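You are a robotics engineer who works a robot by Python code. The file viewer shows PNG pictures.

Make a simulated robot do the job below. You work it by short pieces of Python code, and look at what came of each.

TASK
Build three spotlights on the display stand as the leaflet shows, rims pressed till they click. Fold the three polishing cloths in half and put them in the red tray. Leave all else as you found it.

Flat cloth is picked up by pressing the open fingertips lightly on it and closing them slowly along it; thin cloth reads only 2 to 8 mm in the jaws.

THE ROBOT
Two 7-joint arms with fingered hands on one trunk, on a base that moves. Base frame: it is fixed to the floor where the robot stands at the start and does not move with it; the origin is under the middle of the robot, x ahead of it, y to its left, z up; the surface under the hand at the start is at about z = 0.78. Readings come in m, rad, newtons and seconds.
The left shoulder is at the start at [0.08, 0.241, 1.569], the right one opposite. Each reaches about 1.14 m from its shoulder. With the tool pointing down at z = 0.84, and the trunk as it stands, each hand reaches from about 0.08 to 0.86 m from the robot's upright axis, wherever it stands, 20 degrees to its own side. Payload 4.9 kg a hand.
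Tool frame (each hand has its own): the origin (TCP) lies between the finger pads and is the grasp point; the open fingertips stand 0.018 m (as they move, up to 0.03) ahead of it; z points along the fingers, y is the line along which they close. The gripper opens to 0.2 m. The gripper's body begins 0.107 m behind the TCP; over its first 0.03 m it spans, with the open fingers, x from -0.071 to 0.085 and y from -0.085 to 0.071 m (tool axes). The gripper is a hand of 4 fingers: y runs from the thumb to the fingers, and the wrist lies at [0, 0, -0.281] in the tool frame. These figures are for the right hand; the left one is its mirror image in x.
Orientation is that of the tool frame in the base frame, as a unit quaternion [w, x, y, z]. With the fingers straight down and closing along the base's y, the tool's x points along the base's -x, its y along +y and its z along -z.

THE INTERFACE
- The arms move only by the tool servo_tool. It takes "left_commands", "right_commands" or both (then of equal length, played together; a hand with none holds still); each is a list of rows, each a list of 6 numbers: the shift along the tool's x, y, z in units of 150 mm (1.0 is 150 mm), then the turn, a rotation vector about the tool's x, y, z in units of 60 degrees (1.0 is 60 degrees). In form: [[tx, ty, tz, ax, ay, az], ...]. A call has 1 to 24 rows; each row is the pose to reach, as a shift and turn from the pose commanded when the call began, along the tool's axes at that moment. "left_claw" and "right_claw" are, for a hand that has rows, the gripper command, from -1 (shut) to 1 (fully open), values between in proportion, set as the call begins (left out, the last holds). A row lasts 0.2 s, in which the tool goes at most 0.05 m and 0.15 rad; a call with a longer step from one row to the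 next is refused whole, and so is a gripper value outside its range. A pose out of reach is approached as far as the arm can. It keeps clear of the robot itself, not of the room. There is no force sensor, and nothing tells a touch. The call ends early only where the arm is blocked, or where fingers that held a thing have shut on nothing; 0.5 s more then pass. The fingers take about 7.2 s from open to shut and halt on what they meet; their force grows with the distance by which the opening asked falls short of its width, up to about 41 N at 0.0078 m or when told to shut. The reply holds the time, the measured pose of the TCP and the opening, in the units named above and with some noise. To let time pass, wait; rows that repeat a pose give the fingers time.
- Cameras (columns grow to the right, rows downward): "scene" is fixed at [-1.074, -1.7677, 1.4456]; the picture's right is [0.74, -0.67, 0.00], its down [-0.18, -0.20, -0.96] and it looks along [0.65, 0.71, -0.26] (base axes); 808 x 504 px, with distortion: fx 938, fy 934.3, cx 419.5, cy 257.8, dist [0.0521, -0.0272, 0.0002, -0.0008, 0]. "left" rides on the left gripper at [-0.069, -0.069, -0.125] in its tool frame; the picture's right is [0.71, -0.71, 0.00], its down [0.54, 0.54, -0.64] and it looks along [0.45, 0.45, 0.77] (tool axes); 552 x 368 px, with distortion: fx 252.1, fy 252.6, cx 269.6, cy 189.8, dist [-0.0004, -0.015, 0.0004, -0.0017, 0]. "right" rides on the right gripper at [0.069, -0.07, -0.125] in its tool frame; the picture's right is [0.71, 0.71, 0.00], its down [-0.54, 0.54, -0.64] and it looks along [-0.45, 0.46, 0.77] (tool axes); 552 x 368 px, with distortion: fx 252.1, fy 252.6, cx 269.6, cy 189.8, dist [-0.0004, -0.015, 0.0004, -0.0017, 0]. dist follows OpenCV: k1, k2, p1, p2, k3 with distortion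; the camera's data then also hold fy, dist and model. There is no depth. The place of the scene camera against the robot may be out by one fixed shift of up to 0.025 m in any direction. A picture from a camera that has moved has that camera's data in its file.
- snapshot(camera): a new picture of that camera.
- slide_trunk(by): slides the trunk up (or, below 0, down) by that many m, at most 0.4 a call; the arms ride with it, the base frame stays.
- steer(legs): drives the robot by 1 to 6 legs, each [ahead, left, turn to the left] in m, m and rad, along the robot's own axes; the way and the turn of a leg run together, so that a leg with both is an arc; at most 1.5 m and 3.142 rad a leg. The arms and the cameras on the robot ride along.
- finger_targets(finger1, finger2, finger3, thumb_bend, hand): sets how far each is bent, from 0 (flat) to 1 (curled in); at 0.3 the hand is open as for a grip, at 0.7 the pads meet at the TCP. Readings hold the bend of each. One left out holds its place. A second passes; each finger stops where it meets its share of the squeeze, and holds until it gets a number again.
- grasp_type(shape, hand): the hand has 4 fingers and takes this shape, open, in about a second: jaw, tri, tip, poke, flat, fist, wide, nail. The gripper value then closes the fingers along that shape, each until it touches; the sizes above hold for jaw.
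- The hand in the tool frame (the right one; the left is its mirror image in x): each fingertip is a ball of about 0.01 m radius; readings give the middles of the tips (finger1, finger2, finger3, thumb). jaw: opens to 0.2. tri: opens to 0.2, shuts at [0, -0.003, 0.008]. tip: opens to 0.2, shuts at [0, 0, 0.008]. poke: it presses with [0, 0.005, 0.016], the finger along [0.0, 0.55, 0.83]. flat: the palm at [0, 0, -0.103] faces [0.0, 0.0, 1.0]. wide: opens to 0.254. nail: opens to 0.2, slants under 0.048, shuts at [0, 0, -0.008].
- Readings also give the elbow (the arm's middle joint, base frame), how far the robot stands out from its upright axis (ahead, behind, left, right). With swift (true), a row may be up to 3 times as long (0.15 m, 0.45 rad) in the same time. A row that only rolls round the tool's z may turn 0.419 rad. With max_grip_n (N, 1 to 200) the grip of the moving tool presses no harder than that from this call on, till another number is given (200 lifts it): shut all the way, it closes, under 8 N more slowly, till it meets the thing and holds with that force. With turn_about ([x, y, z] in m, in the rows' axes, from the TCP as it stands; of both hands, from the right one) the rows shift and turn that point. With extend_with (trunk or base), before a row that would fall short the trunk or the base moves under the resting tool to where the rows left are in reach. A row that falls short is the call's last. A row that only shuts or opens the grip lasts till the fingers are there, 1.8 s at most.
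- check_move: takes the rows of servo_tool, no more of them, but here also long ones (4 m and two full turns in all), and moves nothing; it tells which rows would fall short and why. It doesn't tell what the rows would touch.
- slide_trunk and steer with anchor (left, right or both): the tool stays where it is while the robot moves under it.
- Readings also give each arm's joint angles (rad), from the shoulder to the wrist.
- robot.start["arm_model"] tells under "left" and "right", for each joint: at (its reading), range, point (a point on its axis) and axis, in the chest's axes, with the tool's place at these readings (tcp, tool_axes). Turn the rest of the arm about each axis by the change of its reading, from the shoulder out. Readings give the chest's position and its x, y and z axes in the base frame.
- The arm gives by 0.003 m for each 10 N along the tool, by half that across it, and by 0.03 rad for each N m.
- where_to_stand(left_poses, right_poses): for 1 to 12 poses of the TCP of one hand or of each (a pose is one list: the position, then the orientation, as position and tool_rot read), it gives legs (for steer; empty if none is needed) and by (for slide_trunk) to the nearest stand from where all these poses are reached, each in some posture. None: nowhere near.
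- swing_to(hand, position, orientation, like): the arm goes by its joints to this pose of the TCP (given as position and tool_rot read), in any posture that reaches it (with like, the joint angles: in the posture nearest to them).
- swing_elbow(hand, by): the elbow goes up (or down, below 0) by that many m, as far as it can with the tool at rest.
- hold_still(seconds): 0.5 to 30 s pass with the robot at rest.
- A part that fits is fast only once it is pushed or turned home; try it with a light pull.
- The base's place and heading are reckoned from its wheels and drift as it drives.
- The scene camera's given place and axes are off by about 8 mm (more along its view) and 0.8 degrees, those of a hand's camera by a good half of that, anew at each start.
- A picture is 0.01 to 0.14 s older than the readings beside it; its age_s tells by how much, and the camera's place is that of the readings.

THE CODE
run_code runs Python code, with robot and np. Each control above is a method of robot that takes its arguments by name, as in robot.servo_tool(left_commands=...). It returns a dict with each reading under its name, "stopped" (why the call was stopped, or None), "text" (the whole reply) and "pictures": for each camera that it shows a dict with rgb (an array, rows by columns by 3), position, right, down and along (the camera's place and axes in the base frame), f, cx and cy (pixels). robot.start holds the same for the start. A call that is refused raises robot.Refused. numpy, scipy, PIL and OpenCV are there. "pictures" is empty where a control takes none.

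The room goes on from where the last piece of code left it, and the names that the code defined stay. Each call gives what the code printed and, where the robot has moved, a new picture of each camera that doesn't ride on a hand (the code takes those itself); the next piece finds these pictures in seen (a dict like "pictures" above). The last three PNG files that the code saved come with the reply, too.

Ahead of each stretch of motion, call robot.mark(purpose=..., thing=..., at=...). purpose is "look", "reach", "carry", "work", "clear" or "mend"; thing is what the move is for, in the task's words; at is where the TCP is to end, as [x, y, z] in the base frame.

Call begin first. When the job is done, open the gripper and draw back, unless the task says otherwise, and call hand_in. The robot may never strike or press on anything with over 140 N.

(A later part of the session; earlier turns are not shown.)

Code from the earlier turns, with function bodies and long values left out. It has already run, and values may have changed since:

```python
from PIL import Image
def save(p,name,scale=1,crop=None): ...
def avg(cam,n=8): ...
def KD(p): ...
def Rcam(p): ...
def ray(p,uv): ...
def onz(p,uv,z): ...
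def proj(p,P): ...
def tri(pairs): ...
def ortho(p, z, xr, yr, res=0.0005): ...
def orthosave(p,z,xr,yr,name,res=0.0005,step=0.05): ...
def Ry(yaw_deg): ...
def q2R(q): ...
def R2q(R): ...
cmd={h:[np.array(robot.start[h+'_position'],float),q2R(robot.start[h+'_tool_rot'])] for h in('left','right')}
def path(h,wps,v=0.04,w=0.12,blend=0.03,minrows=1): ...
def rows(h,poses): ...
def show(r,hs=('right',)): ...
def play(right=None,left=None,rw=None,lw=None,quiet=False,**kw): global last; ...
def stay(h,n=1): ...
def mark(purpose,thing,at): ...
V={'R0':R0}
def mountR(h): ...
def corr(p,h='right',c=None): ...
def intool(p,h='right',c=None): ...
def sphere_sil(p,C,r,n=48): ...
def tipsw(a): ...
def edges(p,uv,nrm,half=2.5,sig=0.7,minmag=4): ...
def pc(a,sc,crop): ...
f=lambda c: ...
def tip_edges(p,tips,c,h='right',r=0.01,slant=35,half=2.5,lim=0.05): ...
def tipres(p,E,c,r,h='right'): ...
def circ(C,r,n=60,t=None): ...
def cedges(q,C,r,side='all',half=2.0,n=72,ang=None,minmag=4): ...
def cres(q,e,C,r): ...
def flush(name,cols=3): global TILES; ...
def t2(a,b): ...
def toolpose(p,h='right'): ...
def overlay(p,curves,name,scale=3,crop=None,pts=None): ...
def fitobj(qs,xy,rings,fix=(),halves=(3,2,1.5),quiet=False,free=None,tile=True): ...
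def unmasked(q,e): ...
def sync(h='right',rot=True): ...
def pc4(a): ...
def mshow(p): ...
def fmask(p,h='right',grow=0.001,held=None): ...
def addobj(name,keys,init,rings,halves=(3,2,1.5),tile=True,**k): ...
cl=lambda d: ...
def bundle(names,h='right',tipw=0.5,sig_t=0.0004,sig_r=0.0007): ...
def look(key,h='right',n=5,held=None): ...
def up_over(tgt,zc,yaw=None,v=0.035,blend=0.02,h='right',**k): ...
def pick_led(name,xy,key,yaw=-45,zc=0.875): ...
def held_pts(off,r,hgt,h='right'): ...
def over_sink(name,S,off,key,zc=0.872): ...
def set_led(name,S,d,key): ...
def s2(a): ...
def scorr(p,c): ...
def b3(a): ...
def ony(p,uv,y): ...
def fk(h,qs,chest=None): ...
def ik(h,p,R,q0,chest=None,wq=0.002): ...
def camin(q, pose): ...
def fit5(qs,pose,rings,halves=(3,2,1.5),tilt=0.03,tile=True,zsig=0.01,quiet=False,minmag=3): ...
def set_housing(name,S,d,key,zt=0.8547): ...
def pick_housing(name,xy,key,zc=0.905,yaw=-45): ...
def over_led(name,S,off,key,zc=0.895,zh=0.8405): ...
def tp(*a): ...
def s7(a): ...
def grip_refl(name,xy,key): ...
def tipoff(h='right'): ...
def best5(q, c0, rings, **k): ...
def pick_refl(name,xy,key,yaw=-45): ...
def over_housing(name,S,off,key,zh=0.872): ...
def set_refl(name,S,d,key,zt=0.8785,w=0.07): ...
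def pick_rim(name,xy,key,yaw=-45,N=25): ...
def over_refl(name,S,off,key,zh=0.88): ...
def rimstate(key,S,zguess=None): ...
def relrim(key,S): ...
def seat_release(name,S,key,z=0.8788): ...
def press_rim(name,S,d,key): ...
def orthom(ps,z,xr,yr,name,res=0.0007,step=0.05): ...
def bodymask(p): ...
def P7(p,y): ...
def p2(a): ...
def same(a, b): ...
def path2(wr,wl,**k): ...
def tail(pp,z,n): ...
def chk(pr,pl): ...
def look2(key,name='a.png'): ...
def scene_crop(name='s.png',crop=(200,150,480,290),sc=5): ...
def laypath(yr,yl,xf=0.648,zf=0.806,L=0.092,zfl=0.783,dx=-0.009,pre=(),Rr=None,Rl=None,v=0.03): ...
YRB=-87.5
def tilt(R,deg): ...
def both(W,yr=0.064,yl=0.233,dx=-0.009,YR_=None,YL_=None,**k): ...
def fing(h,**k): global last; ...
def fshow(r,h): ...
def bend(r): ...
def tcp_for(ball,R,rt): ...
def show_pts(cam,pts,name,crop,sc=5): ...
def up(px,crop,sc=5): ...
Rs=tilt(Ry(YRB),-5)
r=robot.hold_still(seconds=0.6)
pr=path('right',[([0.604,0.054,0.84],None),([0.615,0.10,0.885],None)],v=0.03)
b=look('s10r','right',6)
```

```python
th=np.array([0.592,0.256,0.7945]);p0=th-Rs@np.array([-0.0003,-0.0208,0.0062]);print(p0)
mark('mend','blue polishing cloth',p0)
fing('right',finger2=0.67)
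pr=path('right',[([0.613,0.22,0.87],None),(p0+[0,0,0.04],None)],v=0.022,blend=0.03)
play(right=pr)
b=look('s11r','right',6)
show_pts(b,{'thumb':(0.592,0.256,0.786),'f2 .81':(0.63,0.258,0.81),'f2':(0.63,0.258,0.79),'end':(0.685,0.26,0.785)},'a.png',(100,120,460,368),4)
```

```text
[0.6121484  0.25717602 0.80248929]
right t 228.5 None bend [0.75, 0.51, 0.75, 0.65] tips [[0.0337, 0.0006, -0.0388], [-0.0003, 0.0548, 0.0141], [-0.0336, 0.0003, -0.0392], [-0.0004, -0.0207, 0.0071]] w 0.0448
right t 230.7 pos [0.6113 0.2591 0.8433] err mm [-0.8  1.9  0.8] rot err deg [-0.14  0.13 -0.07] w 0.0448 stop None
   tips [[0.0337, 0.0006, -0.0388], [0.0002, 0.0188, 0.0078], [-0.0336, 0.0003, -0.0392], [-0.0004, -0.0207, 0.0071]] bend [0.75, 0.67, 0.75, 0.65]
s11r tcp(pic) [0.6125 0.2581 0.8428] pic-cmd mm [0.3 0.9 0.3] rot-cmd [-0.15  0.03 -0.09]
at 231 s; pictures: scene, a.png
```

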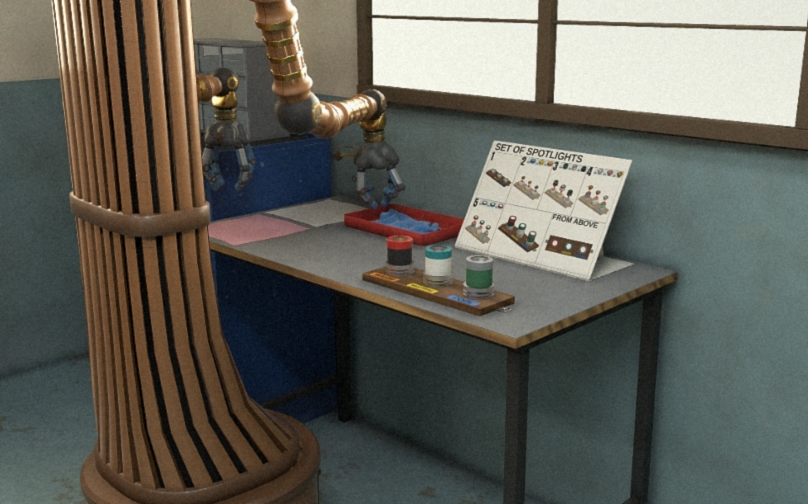

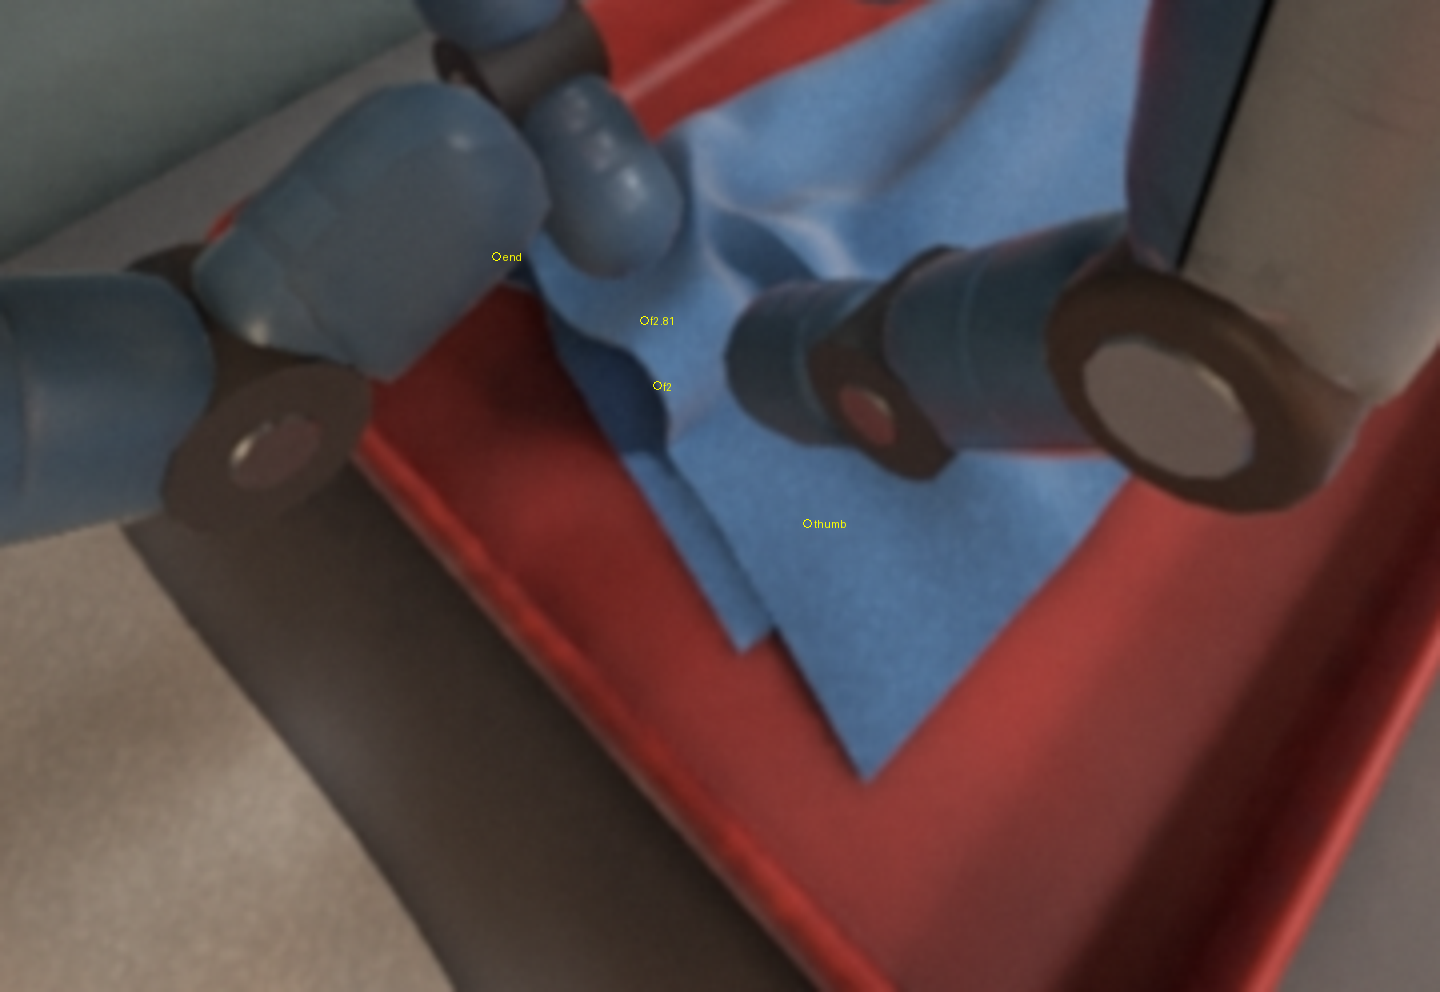

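```python
mark('work','blue polishing cloth',p0)
pr=tail(path('right',[(p0+[0,0,0.02],None)],v=0.015),p0[2],4)
play(right=pr)
fing('right',finger2=0.45)
r=robot.hold_still(seconds=2.0);last=r;fshow(r,'right')
b=look('s12r','right',3);show_pts(b,{'end':(0.685,0.26,0.785)},'a.png',(0,60,480,368),3)
sc=scene_crop('s.png',(335,190,475,255),9)
```

```text
right t 232.4 pos [0.6109 0.2583 0.8041] err mm [-1.2  1.1  1.6] rot err deg [-0.05  0.05 -0.15] w 0.0444 stop None
   tips [[0.0337, 0.0006, -0.0388], [0.0002, 0.0188, 0.0078], [-0.0336, 0.0003, -0.0392], [-0.0004, -0.0201, 0.0053]] bend [0.75, 0.67, 0.75, 0.65]
right t 233.8 None bend [0.75, 0.61, 0.75, 0.65] tips [[0.0337, 0.0006, -0.0388], [-0.0002, 0.0339, 0.0066], [-0.0336, 0.0003, -0.0392], [0.0002, -0.0214, 0.0044]] w 0.0445
right t 235.8 None bend [0.75, 0.45, 0.75, 0.65] tips [[0.0337, 0.0006, -0.0388], [0.0006, 0.0717, 0.0073], [-0.0336, 0.0003, -0.0392], [0.0002, -0.0214, 0.0044]] w 0.0445
s12r tcp(pic) [0.6121 0.2575 0.8036] pic-cmd mm [-0.   0.4  1.1] rot-cmd [-0.06  0.07 -0.06]
at 236 s; pictures: scene, a.png, s.png
```

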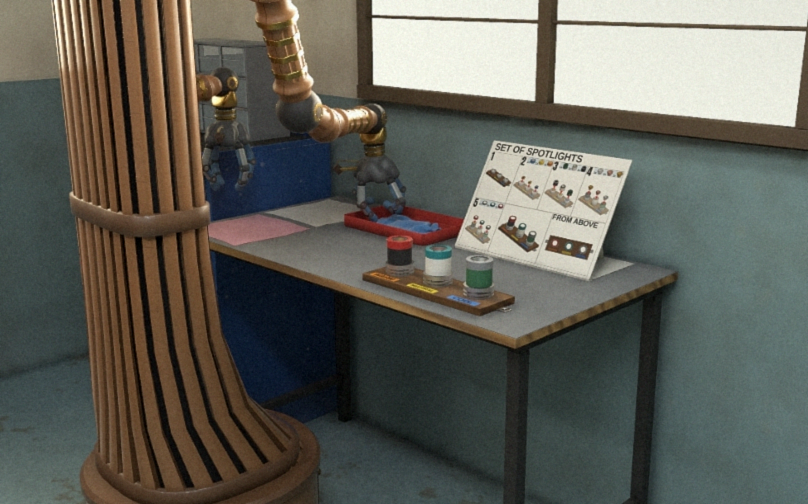

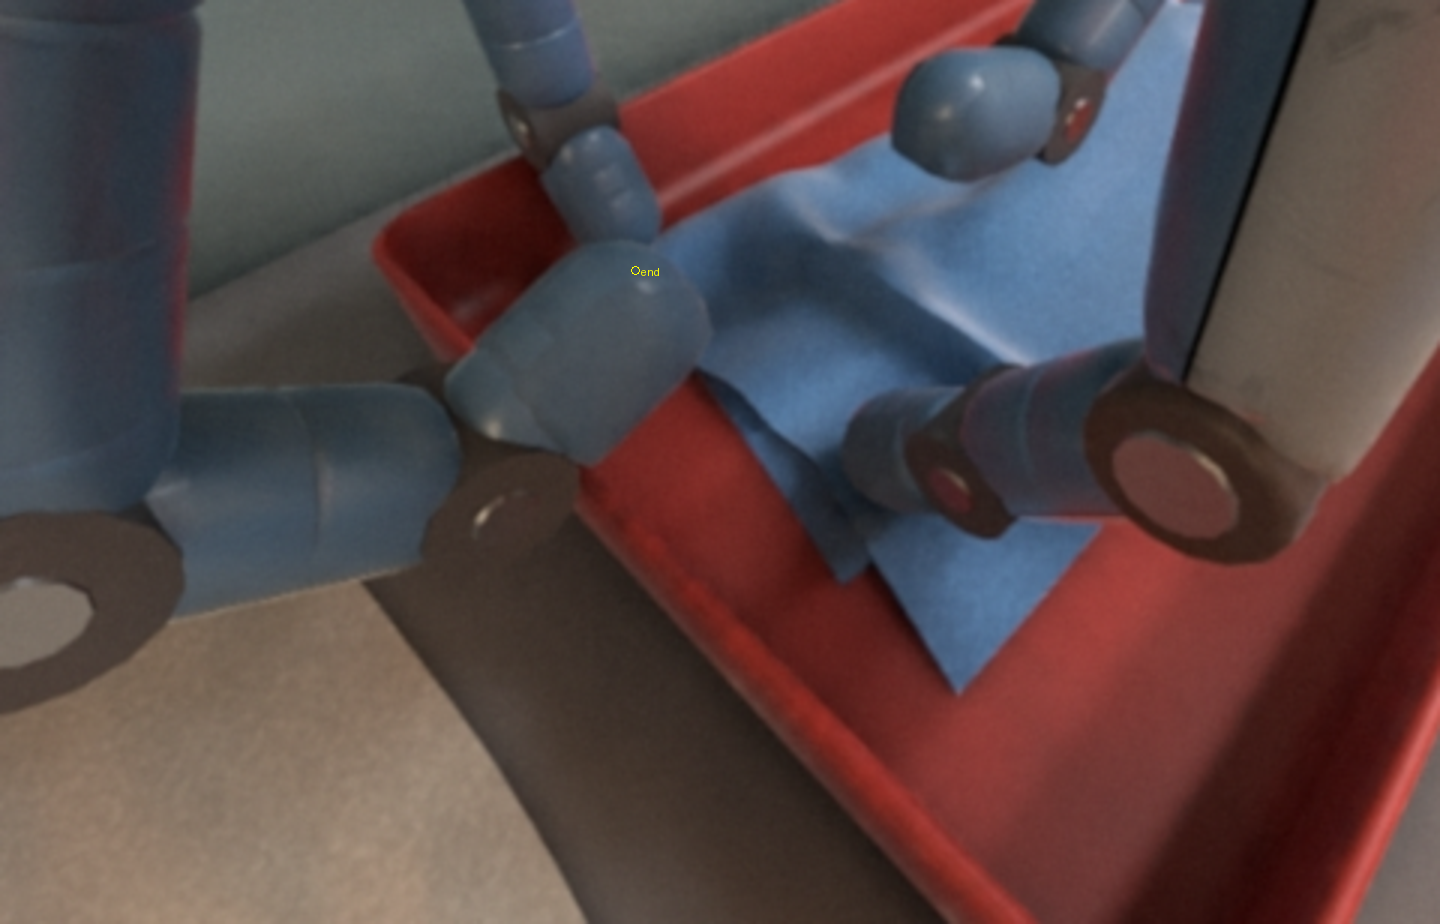

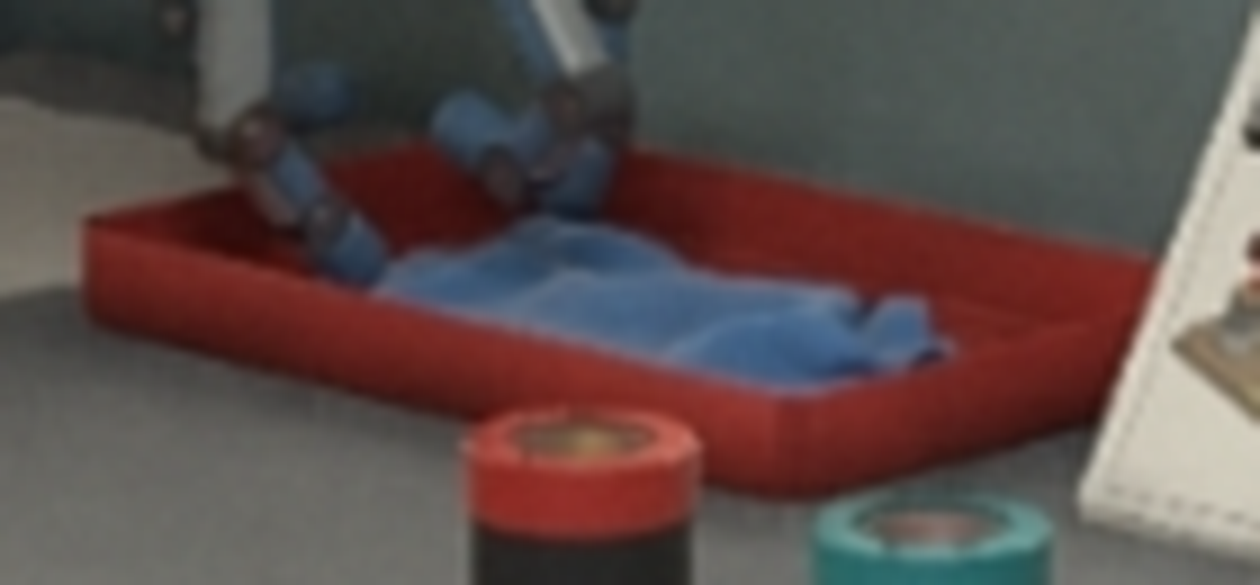

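```python
mark('clear','blue polishing cloth',[0.59,0.25,0.90])
pr=path('right',[([0.612,0.257,0.85],None),([0.585,0.25,0.90],Ry(YRB))],v=0.03)
play(right=pr)
b=look('s13r','right',6)
Image.fromarray(b['rgb']).rotate(180).crop((100,60,460,368)).resize((1440,1232),Image.BICUBIC).save('a.png')
orthom([V['s13r']],0.787,(0.50,0.74),(-0.04,0.32),'o.png',0.0003,0.05)
sc=scene_crop('s.png',(335,190,475,255),9)
```

```text
right t 237.3 pos [0.5845 0.251  0.9016] err mm [-0.5  1.   1.6] rot err deg [0.16 0.   0.09] w 0.0448 stop None
   tips [[0.0337, 0.0006, -0.0388], [0.0006, 0.0717, 0.0073], [-0.0336, 0.0003, -0.0392], [-0.0003, -0.0209, 0.0063]] bend [0.75, 0.45, 0.75, 0.65]
s13r tcp(pic) [0.5856 0.25   0.9011] pic-cmd mm [0.6 0.  1.1] rot-cmd [ 0.02 -0.02  0.12]
at 237 s; pictures: scene, a.png, o.png, s.png
```

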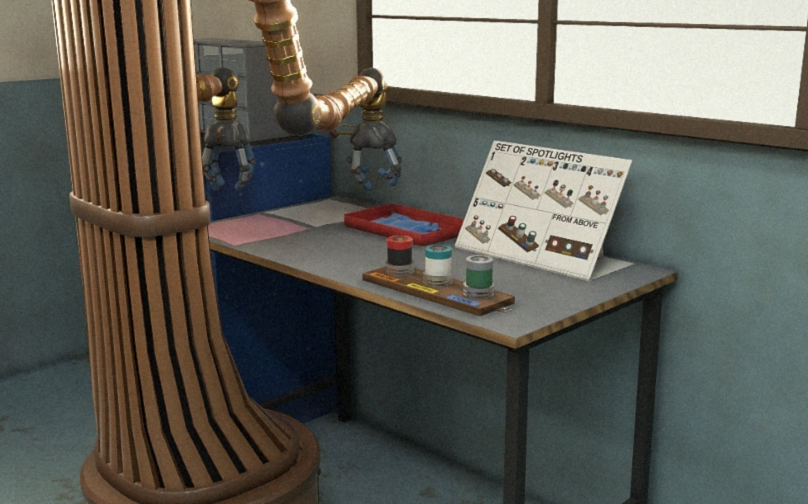

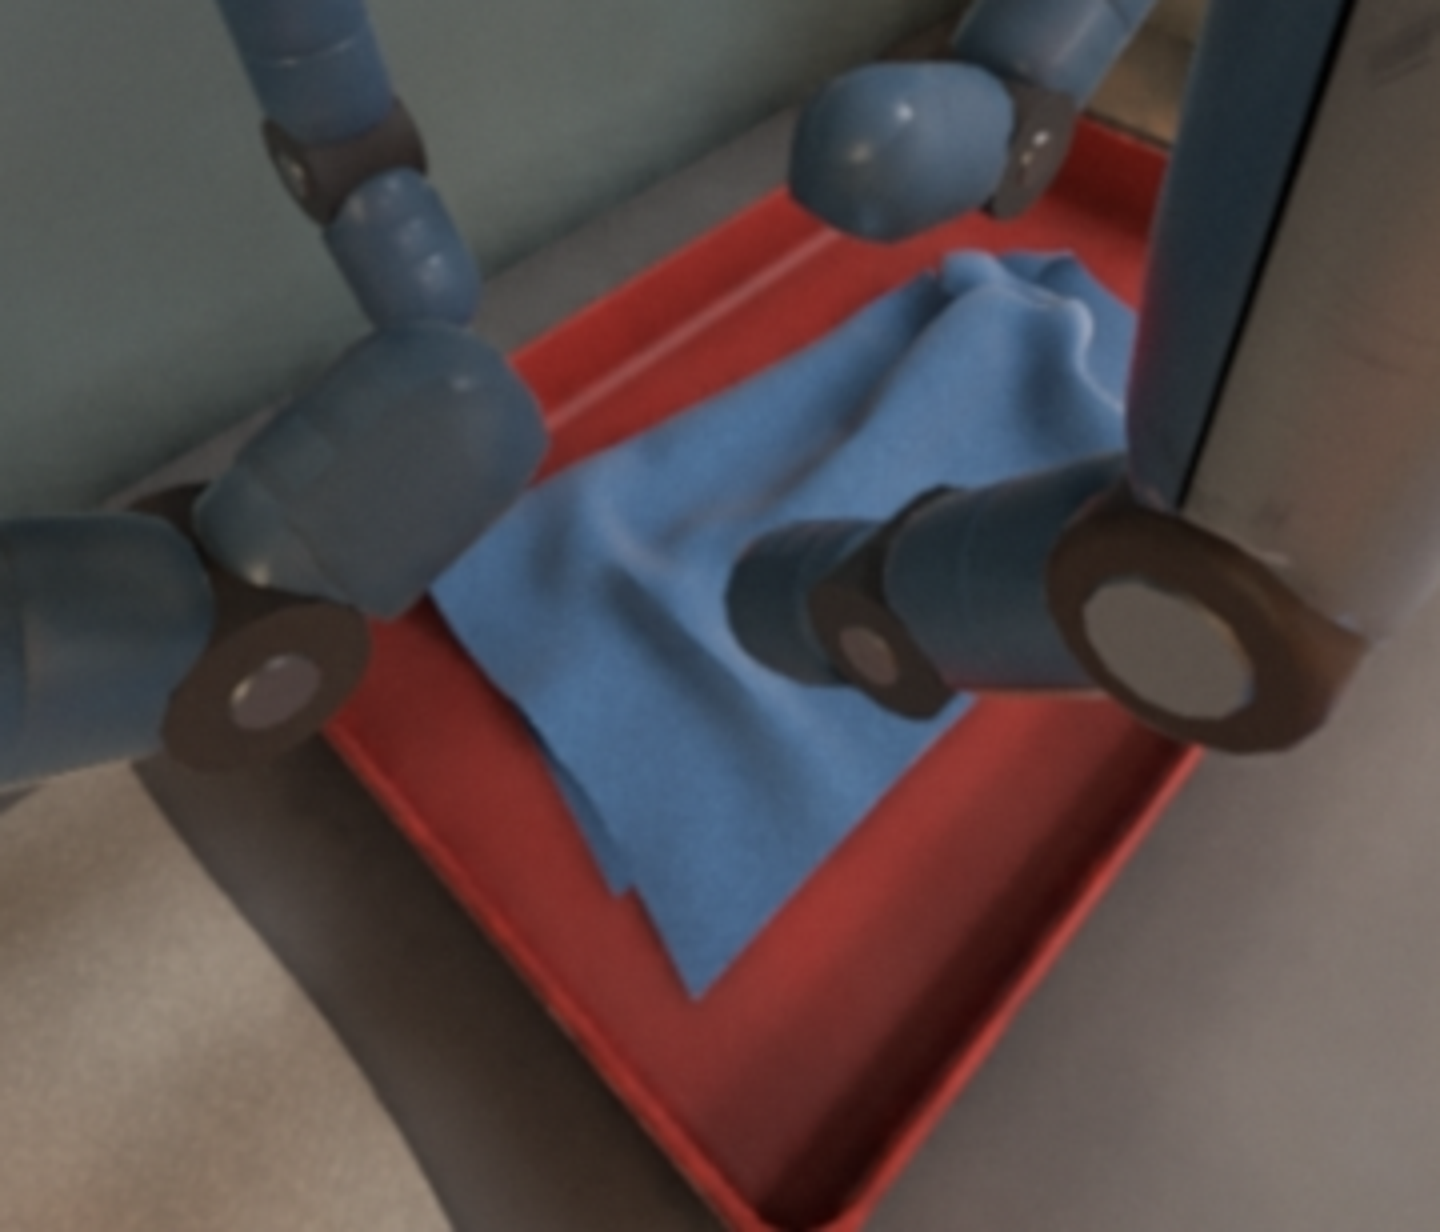

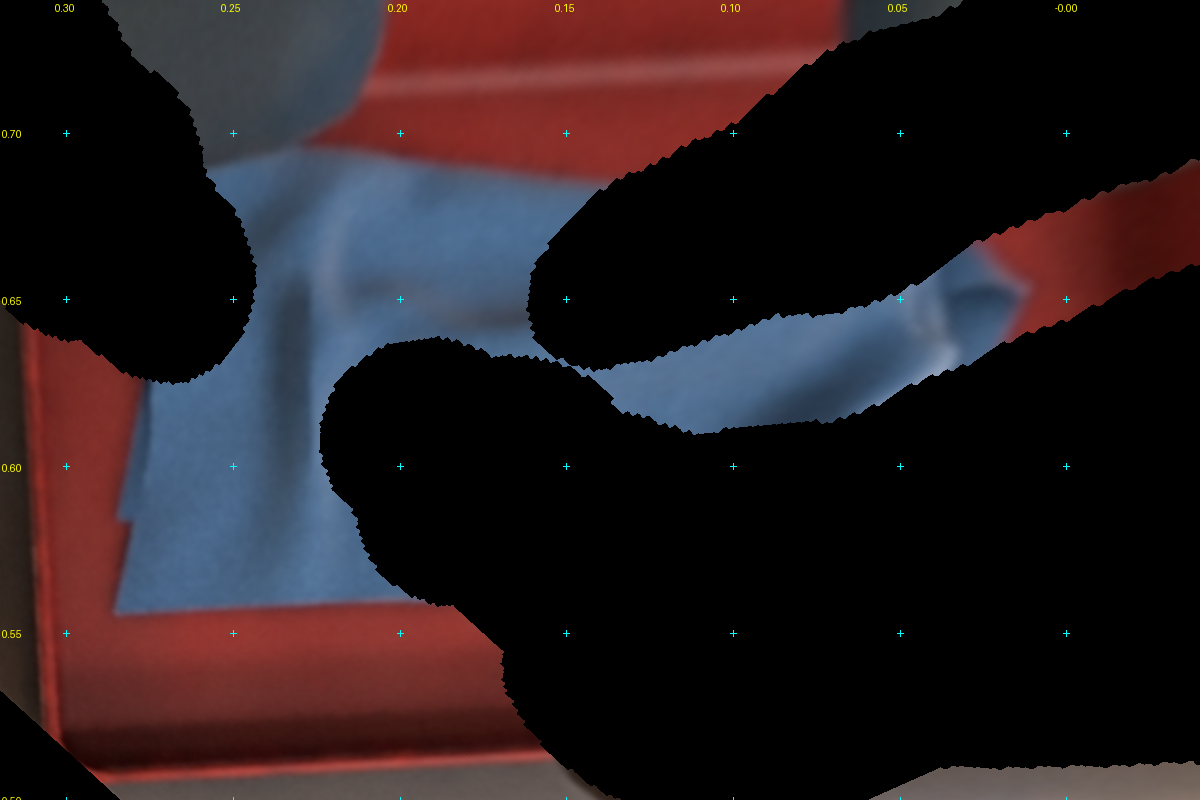

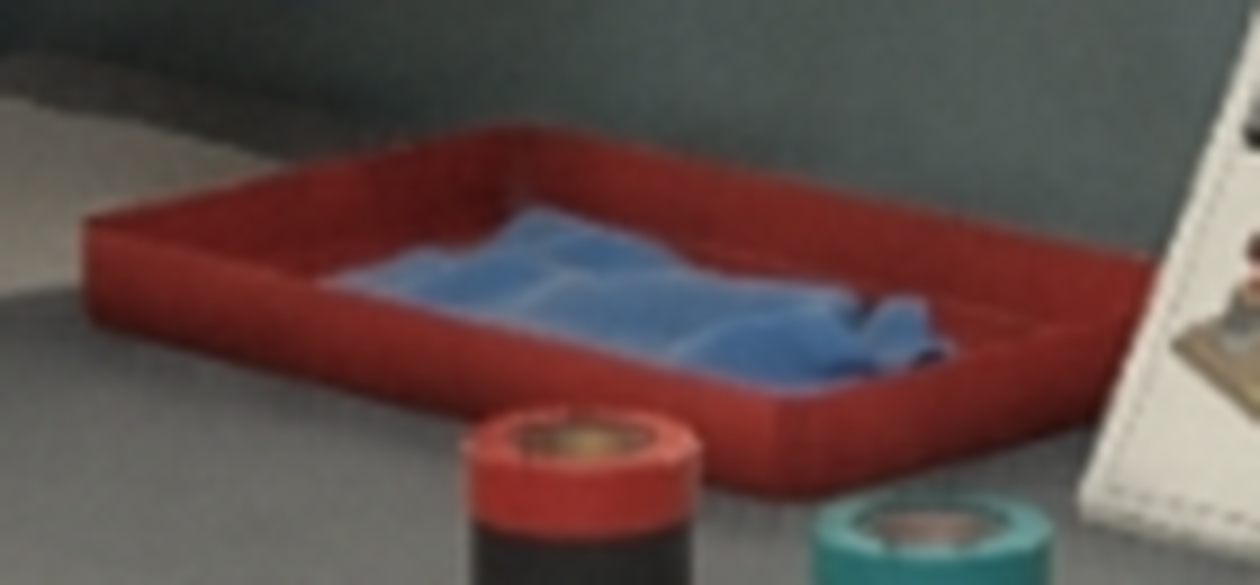

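```python
PKR=np.array([0.297,0.343]);PKL=np.array([0.287,0.557])
mark('reach','pink polishing cloth',[*PKR,0.798])
orthom([V['s6l']],0.781,(0.13,0.50),(0.28,0.66),'o.png',0.0004,0.05)
r=robot.grasp_type(shape='poke',hand='left');last=r;fshow(r,'left')
fing('left',thumb_bend=0.6,finger2=0.6)
fing('right',thumb_bend=0.6,finger2=0.6)
pr,pl=path2([([0.38,0.325,0.89],None),([*PKR,0.85],Ry(YRB))],[([*PKL,0.85],Ry(YRB))],v=0.03,blend=0.05)
chk(pr,pl)
pr2,pl2=pr+[(np.r_[PKR,0.797],Ry(YRB))],pl+[(np.r_[PKL,0.797],Ry(YRB))]
chk(pr2,pl2)
```

```text
left t 238.9 None bend [0.75, 0.75, 0.78, 0.86] tips [[-0.0316, -0.0006, -0.0339], [0.0007, 0.0316, -0.0366], [0.0271, -0.0002, -0.0376], [-0.0002, 0.005, 0.0053]] w 0.0
left t 240.2 None bend [0.75, 0.79, 0.8, 0.7] tips [[-0.0344, -0.0004, -0.0394], [-0.0003, 0.0186, -0.0317], [0.0255, 0.0005, -0.0415], [-0.0003, -0.0326, 0.0165]] w 0.058
right t 241.5 None bend [0.75, 0.54, 0.75, 0.61] tips [[0.0337, 0.0006, -0.0388], [-0.0006, 0.0485, 0.0111], [-0.0336, 0.0003, -0.0392], [0.0001, -0.0309, 0.0046]] w 0.0488
every row is in reach
left fingertips at the last pose, as now bent (base frame): [[0.289, 0.523, 0.889], [0.301, 0.558, 0.869], [0.286, 0.583, 0.892], [0.243, 0.555, 0.837]]
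right fingertips at the last pose, as now bent (base frame): [[0.295, 0.378, 0.89], [0.344, 0.346, 0.841], [0.297, 0.31, 0.89], [0.265, 0.343, 0.846]]
every row is in reach
left fingertips at the last pose, as now bent (base frame): [[0.289, 0.523, 0.836], [0.301, 0.558, 0.816], [0.286, 0.583, 0.839], [0.243, 0.555, 0.784]]
right fingertips at the last pose, as now bent (base frame): [[0.295, 0.378, 0.837], [0.344, 0.346, 0.788], [0.298, 0.31, 0.837], [0.265, 0.343, 0.793]]
at 242 s; pictures: scene, o.png
```

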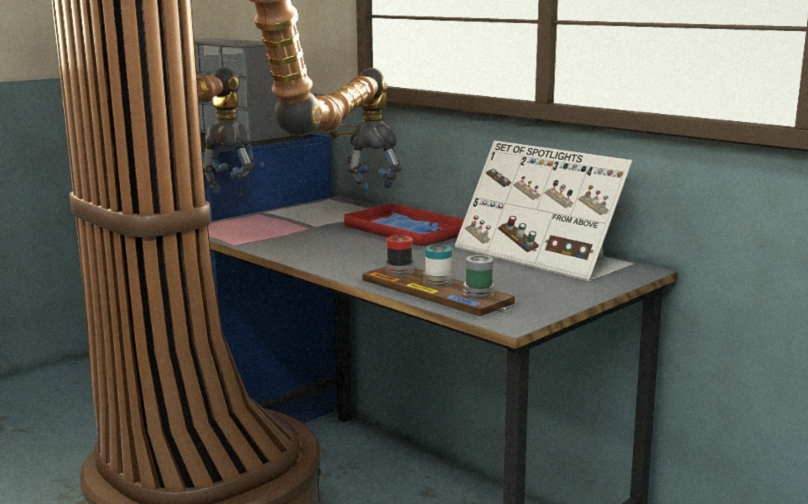

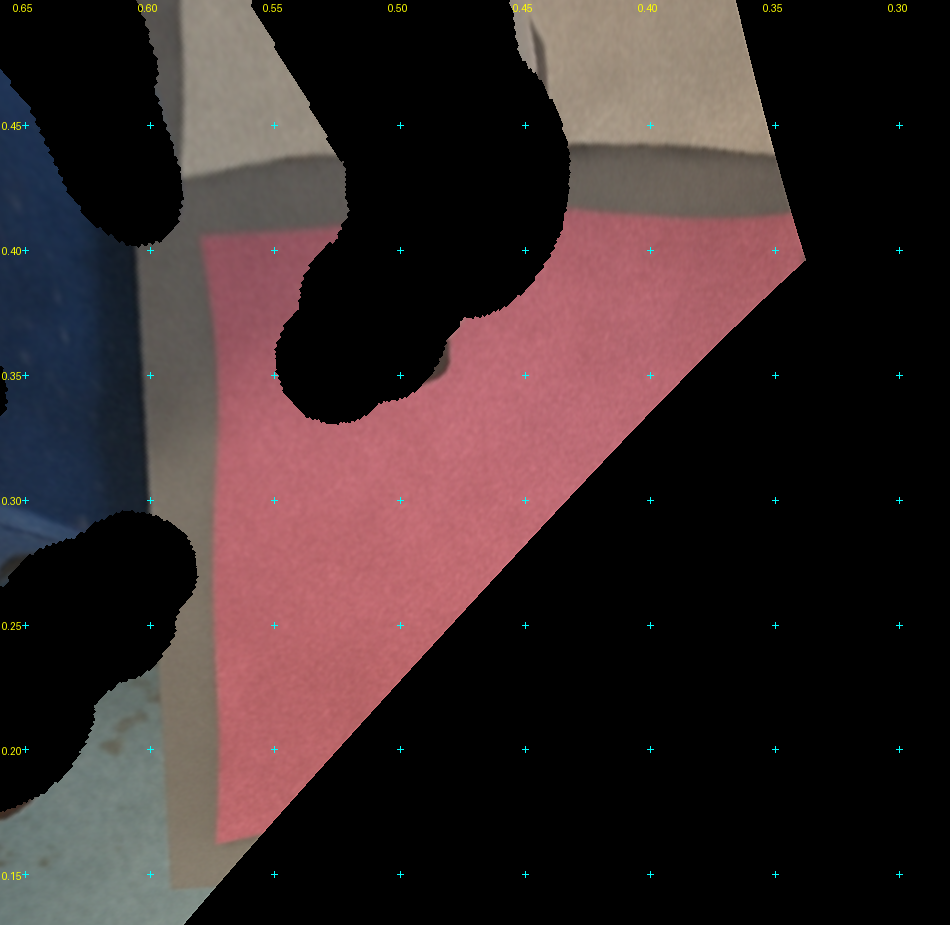

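```python
PKR=np.array([0.297,0.341]);PKL=np.array([0.285,0.555])
pr,pl=path2([([0.38,0.32,0.89],None),([*PKR,0.845],Ry(YRB))],[([*PKL,0.845],Ry(YRB))],v=0.03,blend=0.05)
play(right=pr,left=pl)
a,b=look2('k0','a.png')
orthom([V['k0l'],V['k0r']],0.781,(0.13,0.50),(0.28,0.62),'o.png',0.0004,0.05)
print(last['left_joint angles'],last['right_joint angles'])
```

```text
right t 244.5 pos [0.2959 0.3422 0.8463] err mm [-1.1  1.2  1.3] rot err deg [0.   0.   0.09] w 0.0488 stop None
   tips [[0.0337, 0.0006, -0.0388], [-0.0003, 0.0355, 0.0086], [-0.0336, 0.0003, -0.0392], [0.0001, -0.0309, 0.0046]] bend [0.75, 0.6, 0.75, 0.61]
left t 244.5 pos [0.2842 0.5553 0.8455] err mm [-0.8  0.3  0.5] rot err deg [0.16 0.   0.25] w 0.0497 stop None
   tips [[-0.0344, -0.0004, -0.0394], [0.0, 0.0344, 0.0081], [0.0255, 0.0005, -0.0415], [0.0, -0.0314, 0.0053]] bend [0.75, 0.6, 0.8, 0.6]
k0l tcp(pic) [0.284  0.5553 0.8458] pic-cmd mm [-1.   0.3  0.8] rot-cmd [ 0.12 -0.04  0.21]
k0r tcp(pic) [0.297  0.3413 0.8458] pic-cmd mm [-0.   0.3  0.8] rot-cmd [-0.02 -0.    0.12]
[-0.101, -0.536, 0.255, 2.103, 0.126, -1.58, -0.073] [-0.86, -0.079, -0.126, 1.768, -0.009, -1.688, 0.942]
at 244 s; pictures: scene, a.png, o.png
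```

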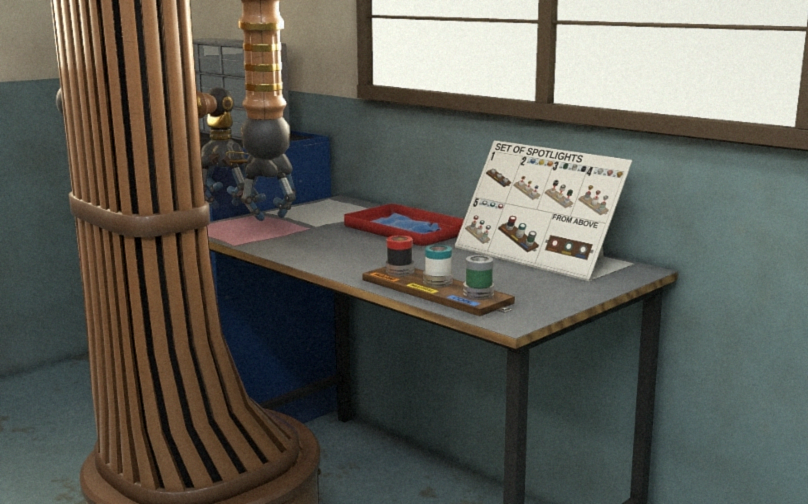

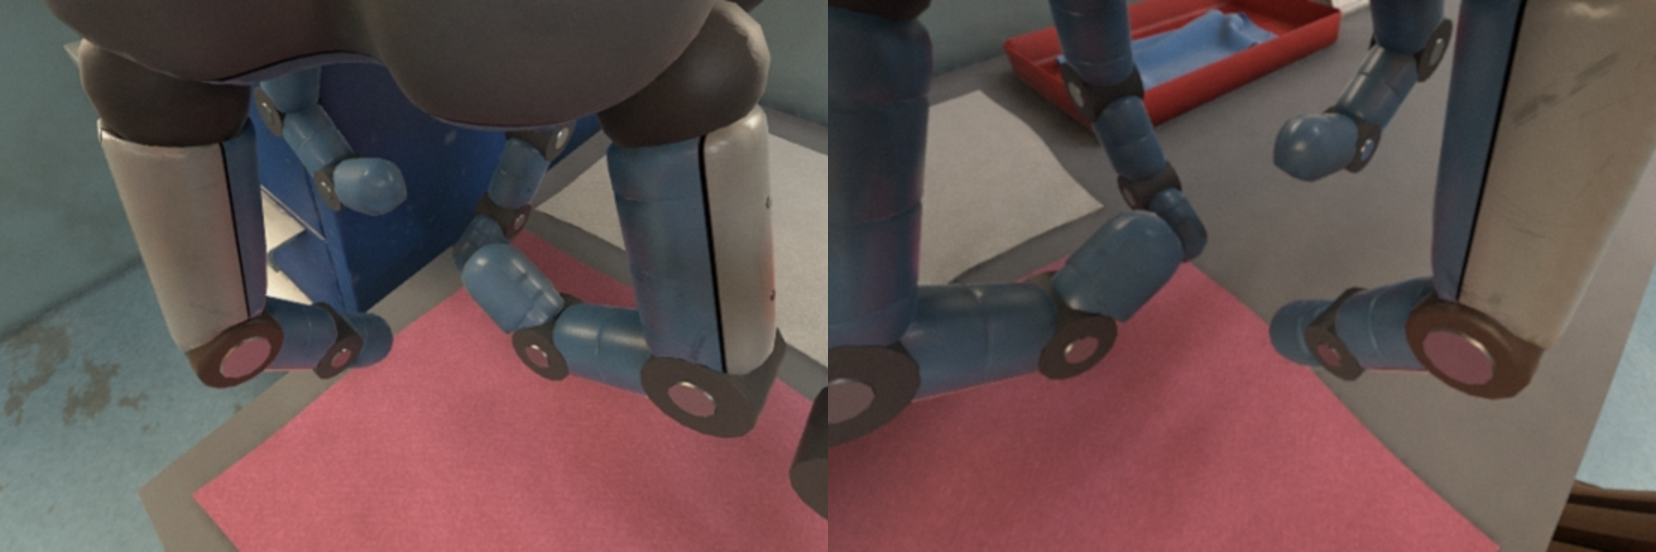

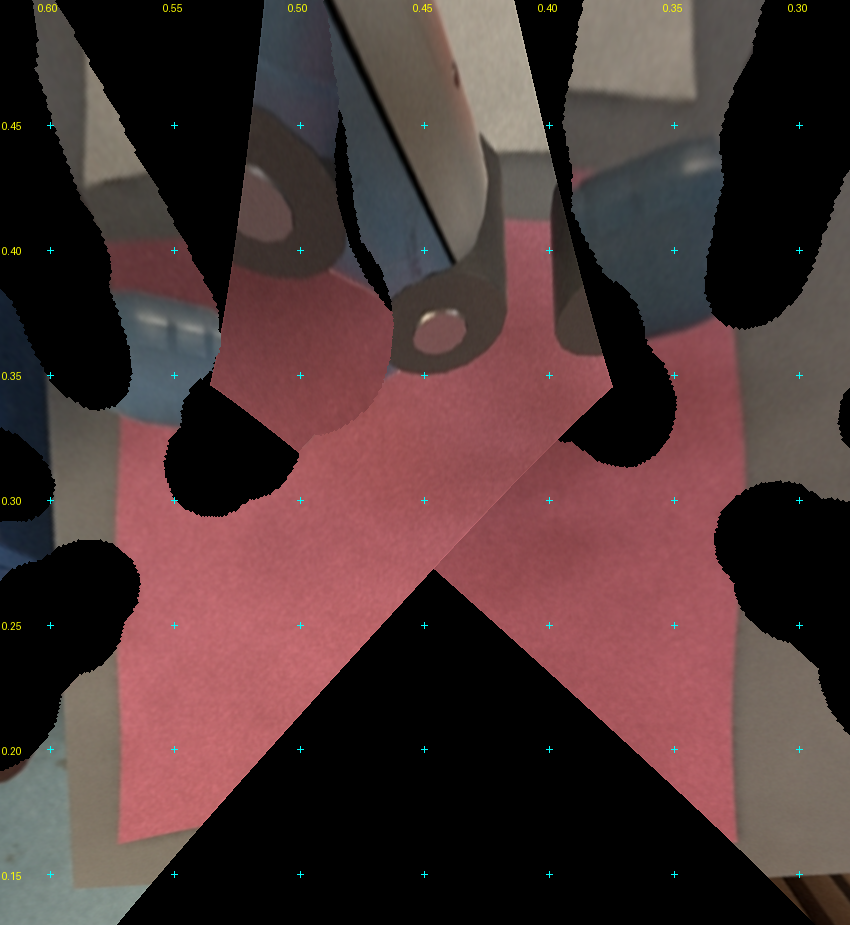

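```python
def nomask(k):
    p=corr(V[k],V[k]['hand']);p=dict(p);p.pop('mask',None);return p
ims=[]
for k in ('k0l','k0r'):
    orthom([nomask(k)],0.781,(0.13,0.50),(0.28,0.62),'t.png',0.0004,0.05);ims.append(Image.open('t.png').copy())
im=Image.new('RGB',(ims[0].width*2,ims[0].height));im.paste(ims[0],(0,0));im.paste(ims[1],(ims[0].width,0));im.save('t.png')
orthom([nomask('s13r')],0.787,(0.50,0.74),(-0.04,0.32),'o.png',0.0003,0.05)
```

```text
at 244 s; pictures: t.png, o.png
```

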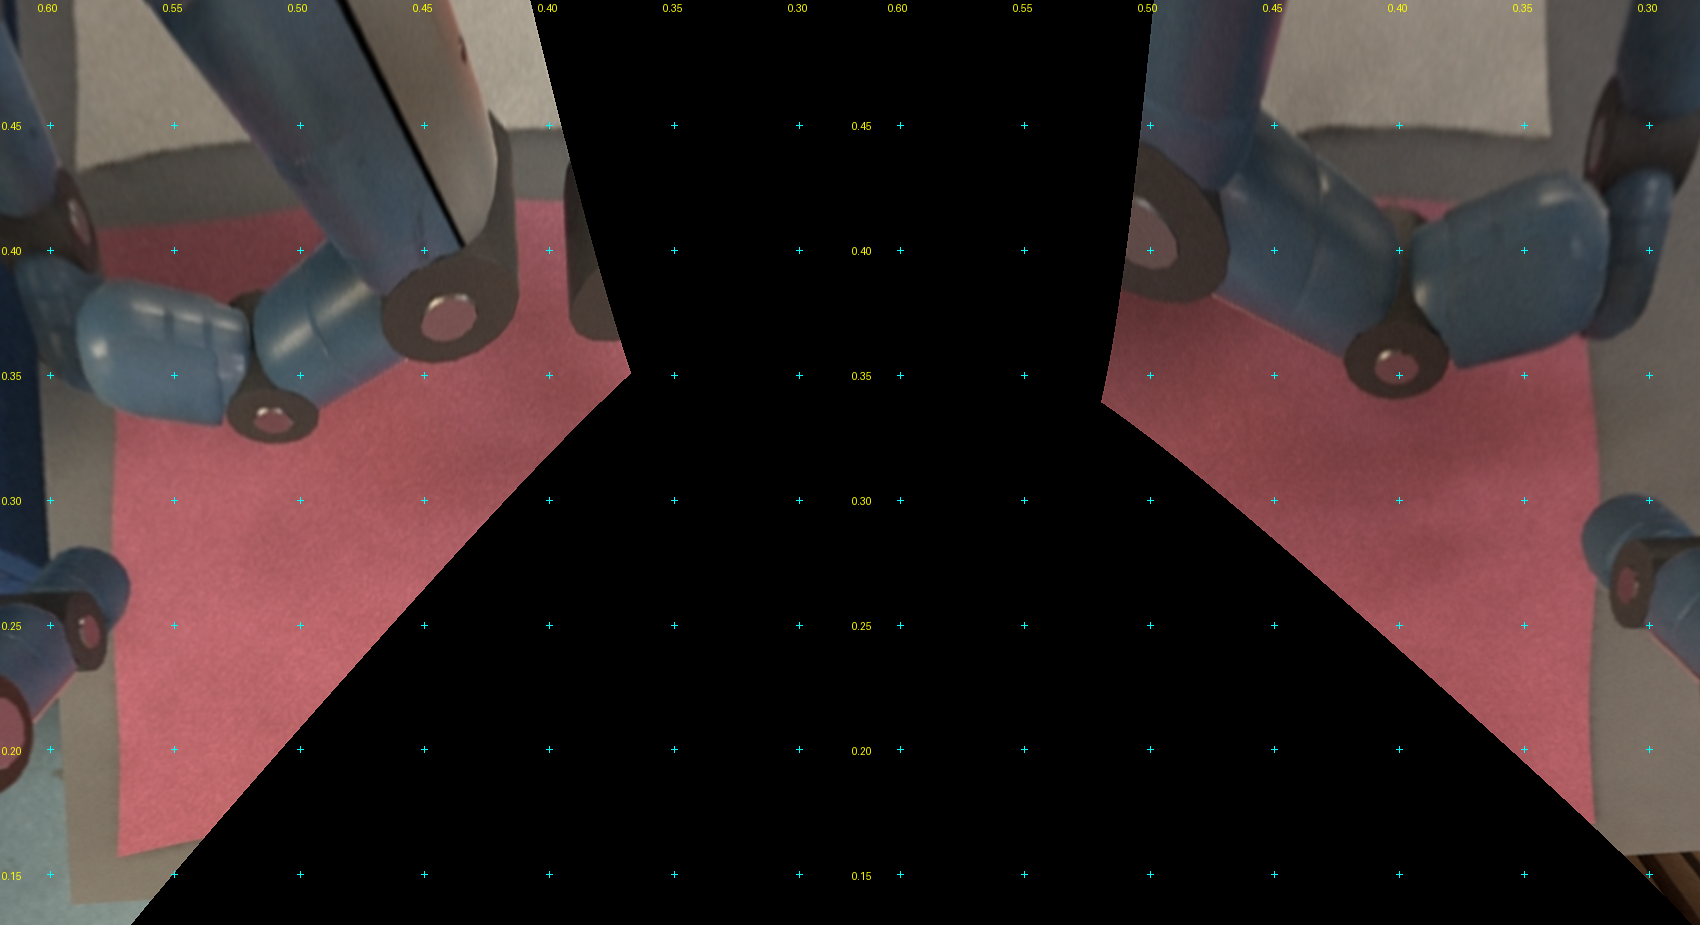

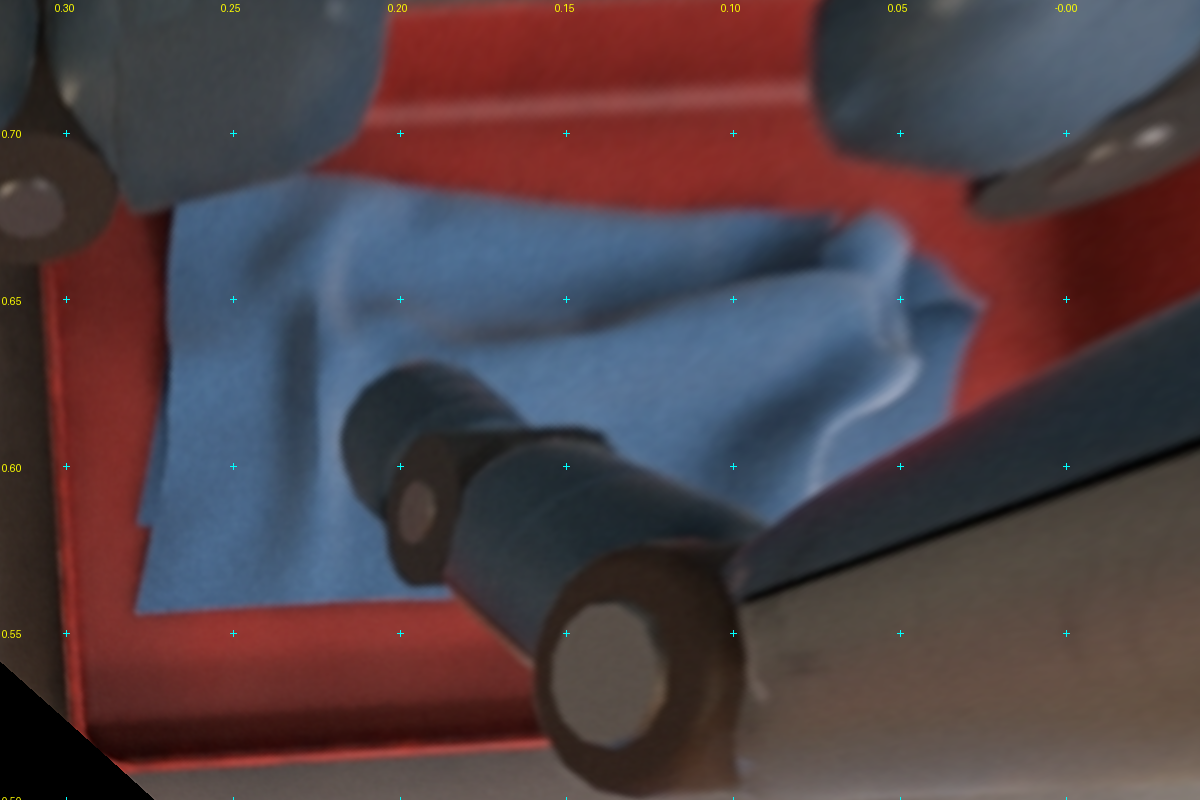

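```python
Rp=tilt(Ry(YRB),-3)
pR=np.array([0.290,0.341,0.7963]);pL=np.array([0.2795,0.555,0.7978])
mark('reach','pink polishing cloth',pR)
pr,pl=path2([(pR+[0,0,0.012],Rp)],[(pL+[0,0,0.012],Rp)],v=0.018)
pr=tail(pr,pR[2],3);pl=tail(pl,pL[2],3)
play(right=pr,left=pl)
a,b=look2('k1','a.png')
```

```text
right t 246.1 pos [0.2889 0.342  0.7985] err mm [-1.1  1.   2.2] rot err deg [-0.17 -0.    0.09] w 0.0485 stop None
   tips [[0.0337, 0.0006, -0.0388], [-0.0003, 0.0355, 0.0086], [-0.0336, 0.0003, -0.0392], [0.0005, -0.03, 0.0049]] bend [0.75, 0.6, 0.75, 0.61]
left t 246.1 pos [0.2792 0.5556 0.7992] err mm [-0.3  0.6  1.4] rot err deg [0.16 0.   0.1 ] w 0.0492 stop None
   tips [[-0.0344, -0.0004, -0.0394], [0.0, 0.0344, 0.0081], [0.0255, 0.0005, -0.0415], [-0.0001, -0.0319, 0.0057]] bend [0.75, 0.6, 0.8, 0.6]
k1l tcp(pic) [0.279  0.5555 0.7995] pic-cmd mm [-0.5  0.5  1.7] rot-cmd [ 0.05 -0.01  0.07]
k1r tcp(pic) [0.2901 0.3409 0.798 ] pic-cmd mm [ 0.1 -0.1  1.7] rot-cmd [-0.25 -0.05  0.08]
at 246 s; pictures: scene, a.png
```

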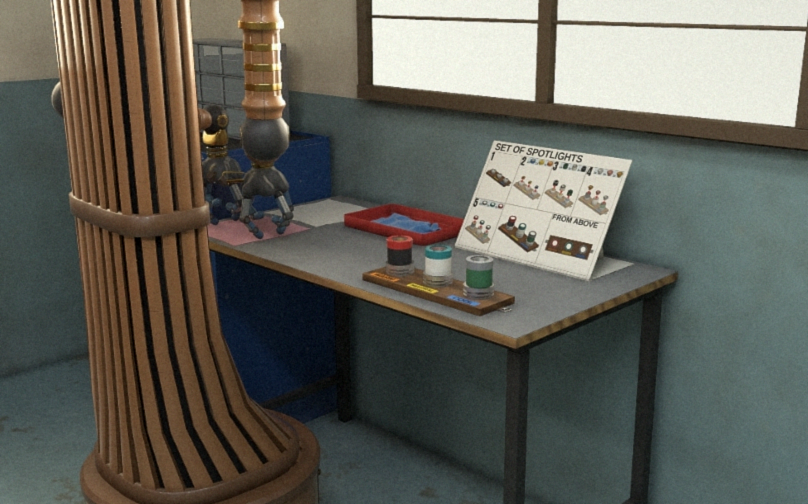

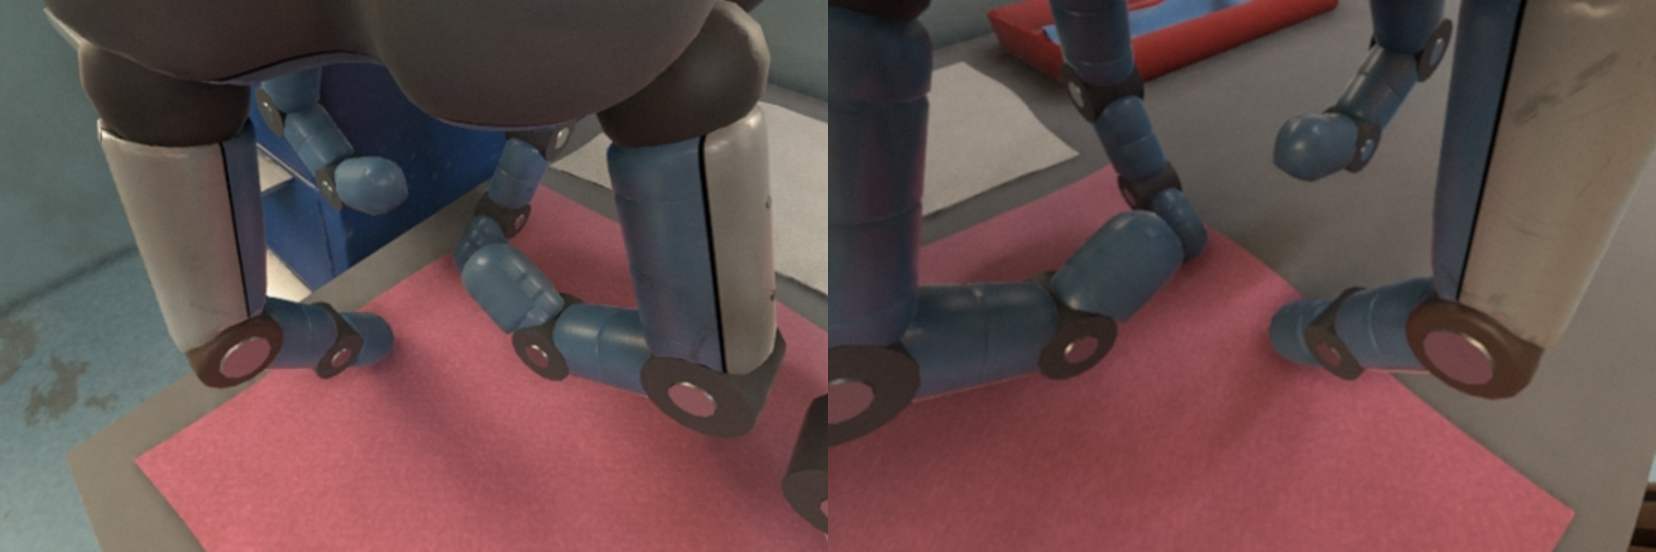

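```python
mark('work','pink polishing cloth',pR)
fing('left',thumb_bend=0.72,finger2=0.72)
fing('right',thumb_bend=0.72,finger2=0.72)
r=robot.hold_still(seconds=1.0);last=r;fshow(r,'left');fshow(r,'right')
a,b=look2('k2','a.png')
```

```text
left t 247.4 None bend [0.75, 0.66, 0.8, 0.7] tips [[-0.0344, -0.0004, -0.0394], [0.0001, 0.0183, 0.0088], [0.0254, 0.0001, -0.0419], [0.0005, -0.0095, 0.0078]] w 0.0428
right t 248.9 None bend [0.75, 0.67, 0.75, 0.73] tips [[0.0337, 0.0006, -0.0388], [-0.0001, 0.017, 0.0097], [-0.0336, 0.0003, -0.0392], [0.0003, -0.0033, 0.0044]] w 0.0403
left t 250.3 None bend [0.75, 0.7, 0.8, 0.72] tips [[-0.0344, -0.0004, -0.0394], [0.0001, 0.0113, 0.0083], [0.0254, 0.0001, -0.0419], [-0.0002, -0.0034, 0.0038]] w 0.0398
right t 250.3 None bend [0.75, 0.69, 0.75, 0.72] tips [[0.0337, 0.0006, -0.0388], [-0.0005, 0.0124, 0.0087], [-0.0336, 0.0003, -0.0392], [0.0002, -0.0036, 0.0041]] w 0.0394
k2l tcp(pic) [0.2815 0.5552 0.7998] pic-cmd mm [2.  0.2 2. ] rot-cmd [ 0.03 -0.45  0.05]
k2r tcp(pic) [0.2912 0.341  0.799 ] pic-cmd mm [1.2 0.  2.7] rot-cmd [-0.17 -0.24  0.03]
at 250 s; pictures: scene, a.png
```

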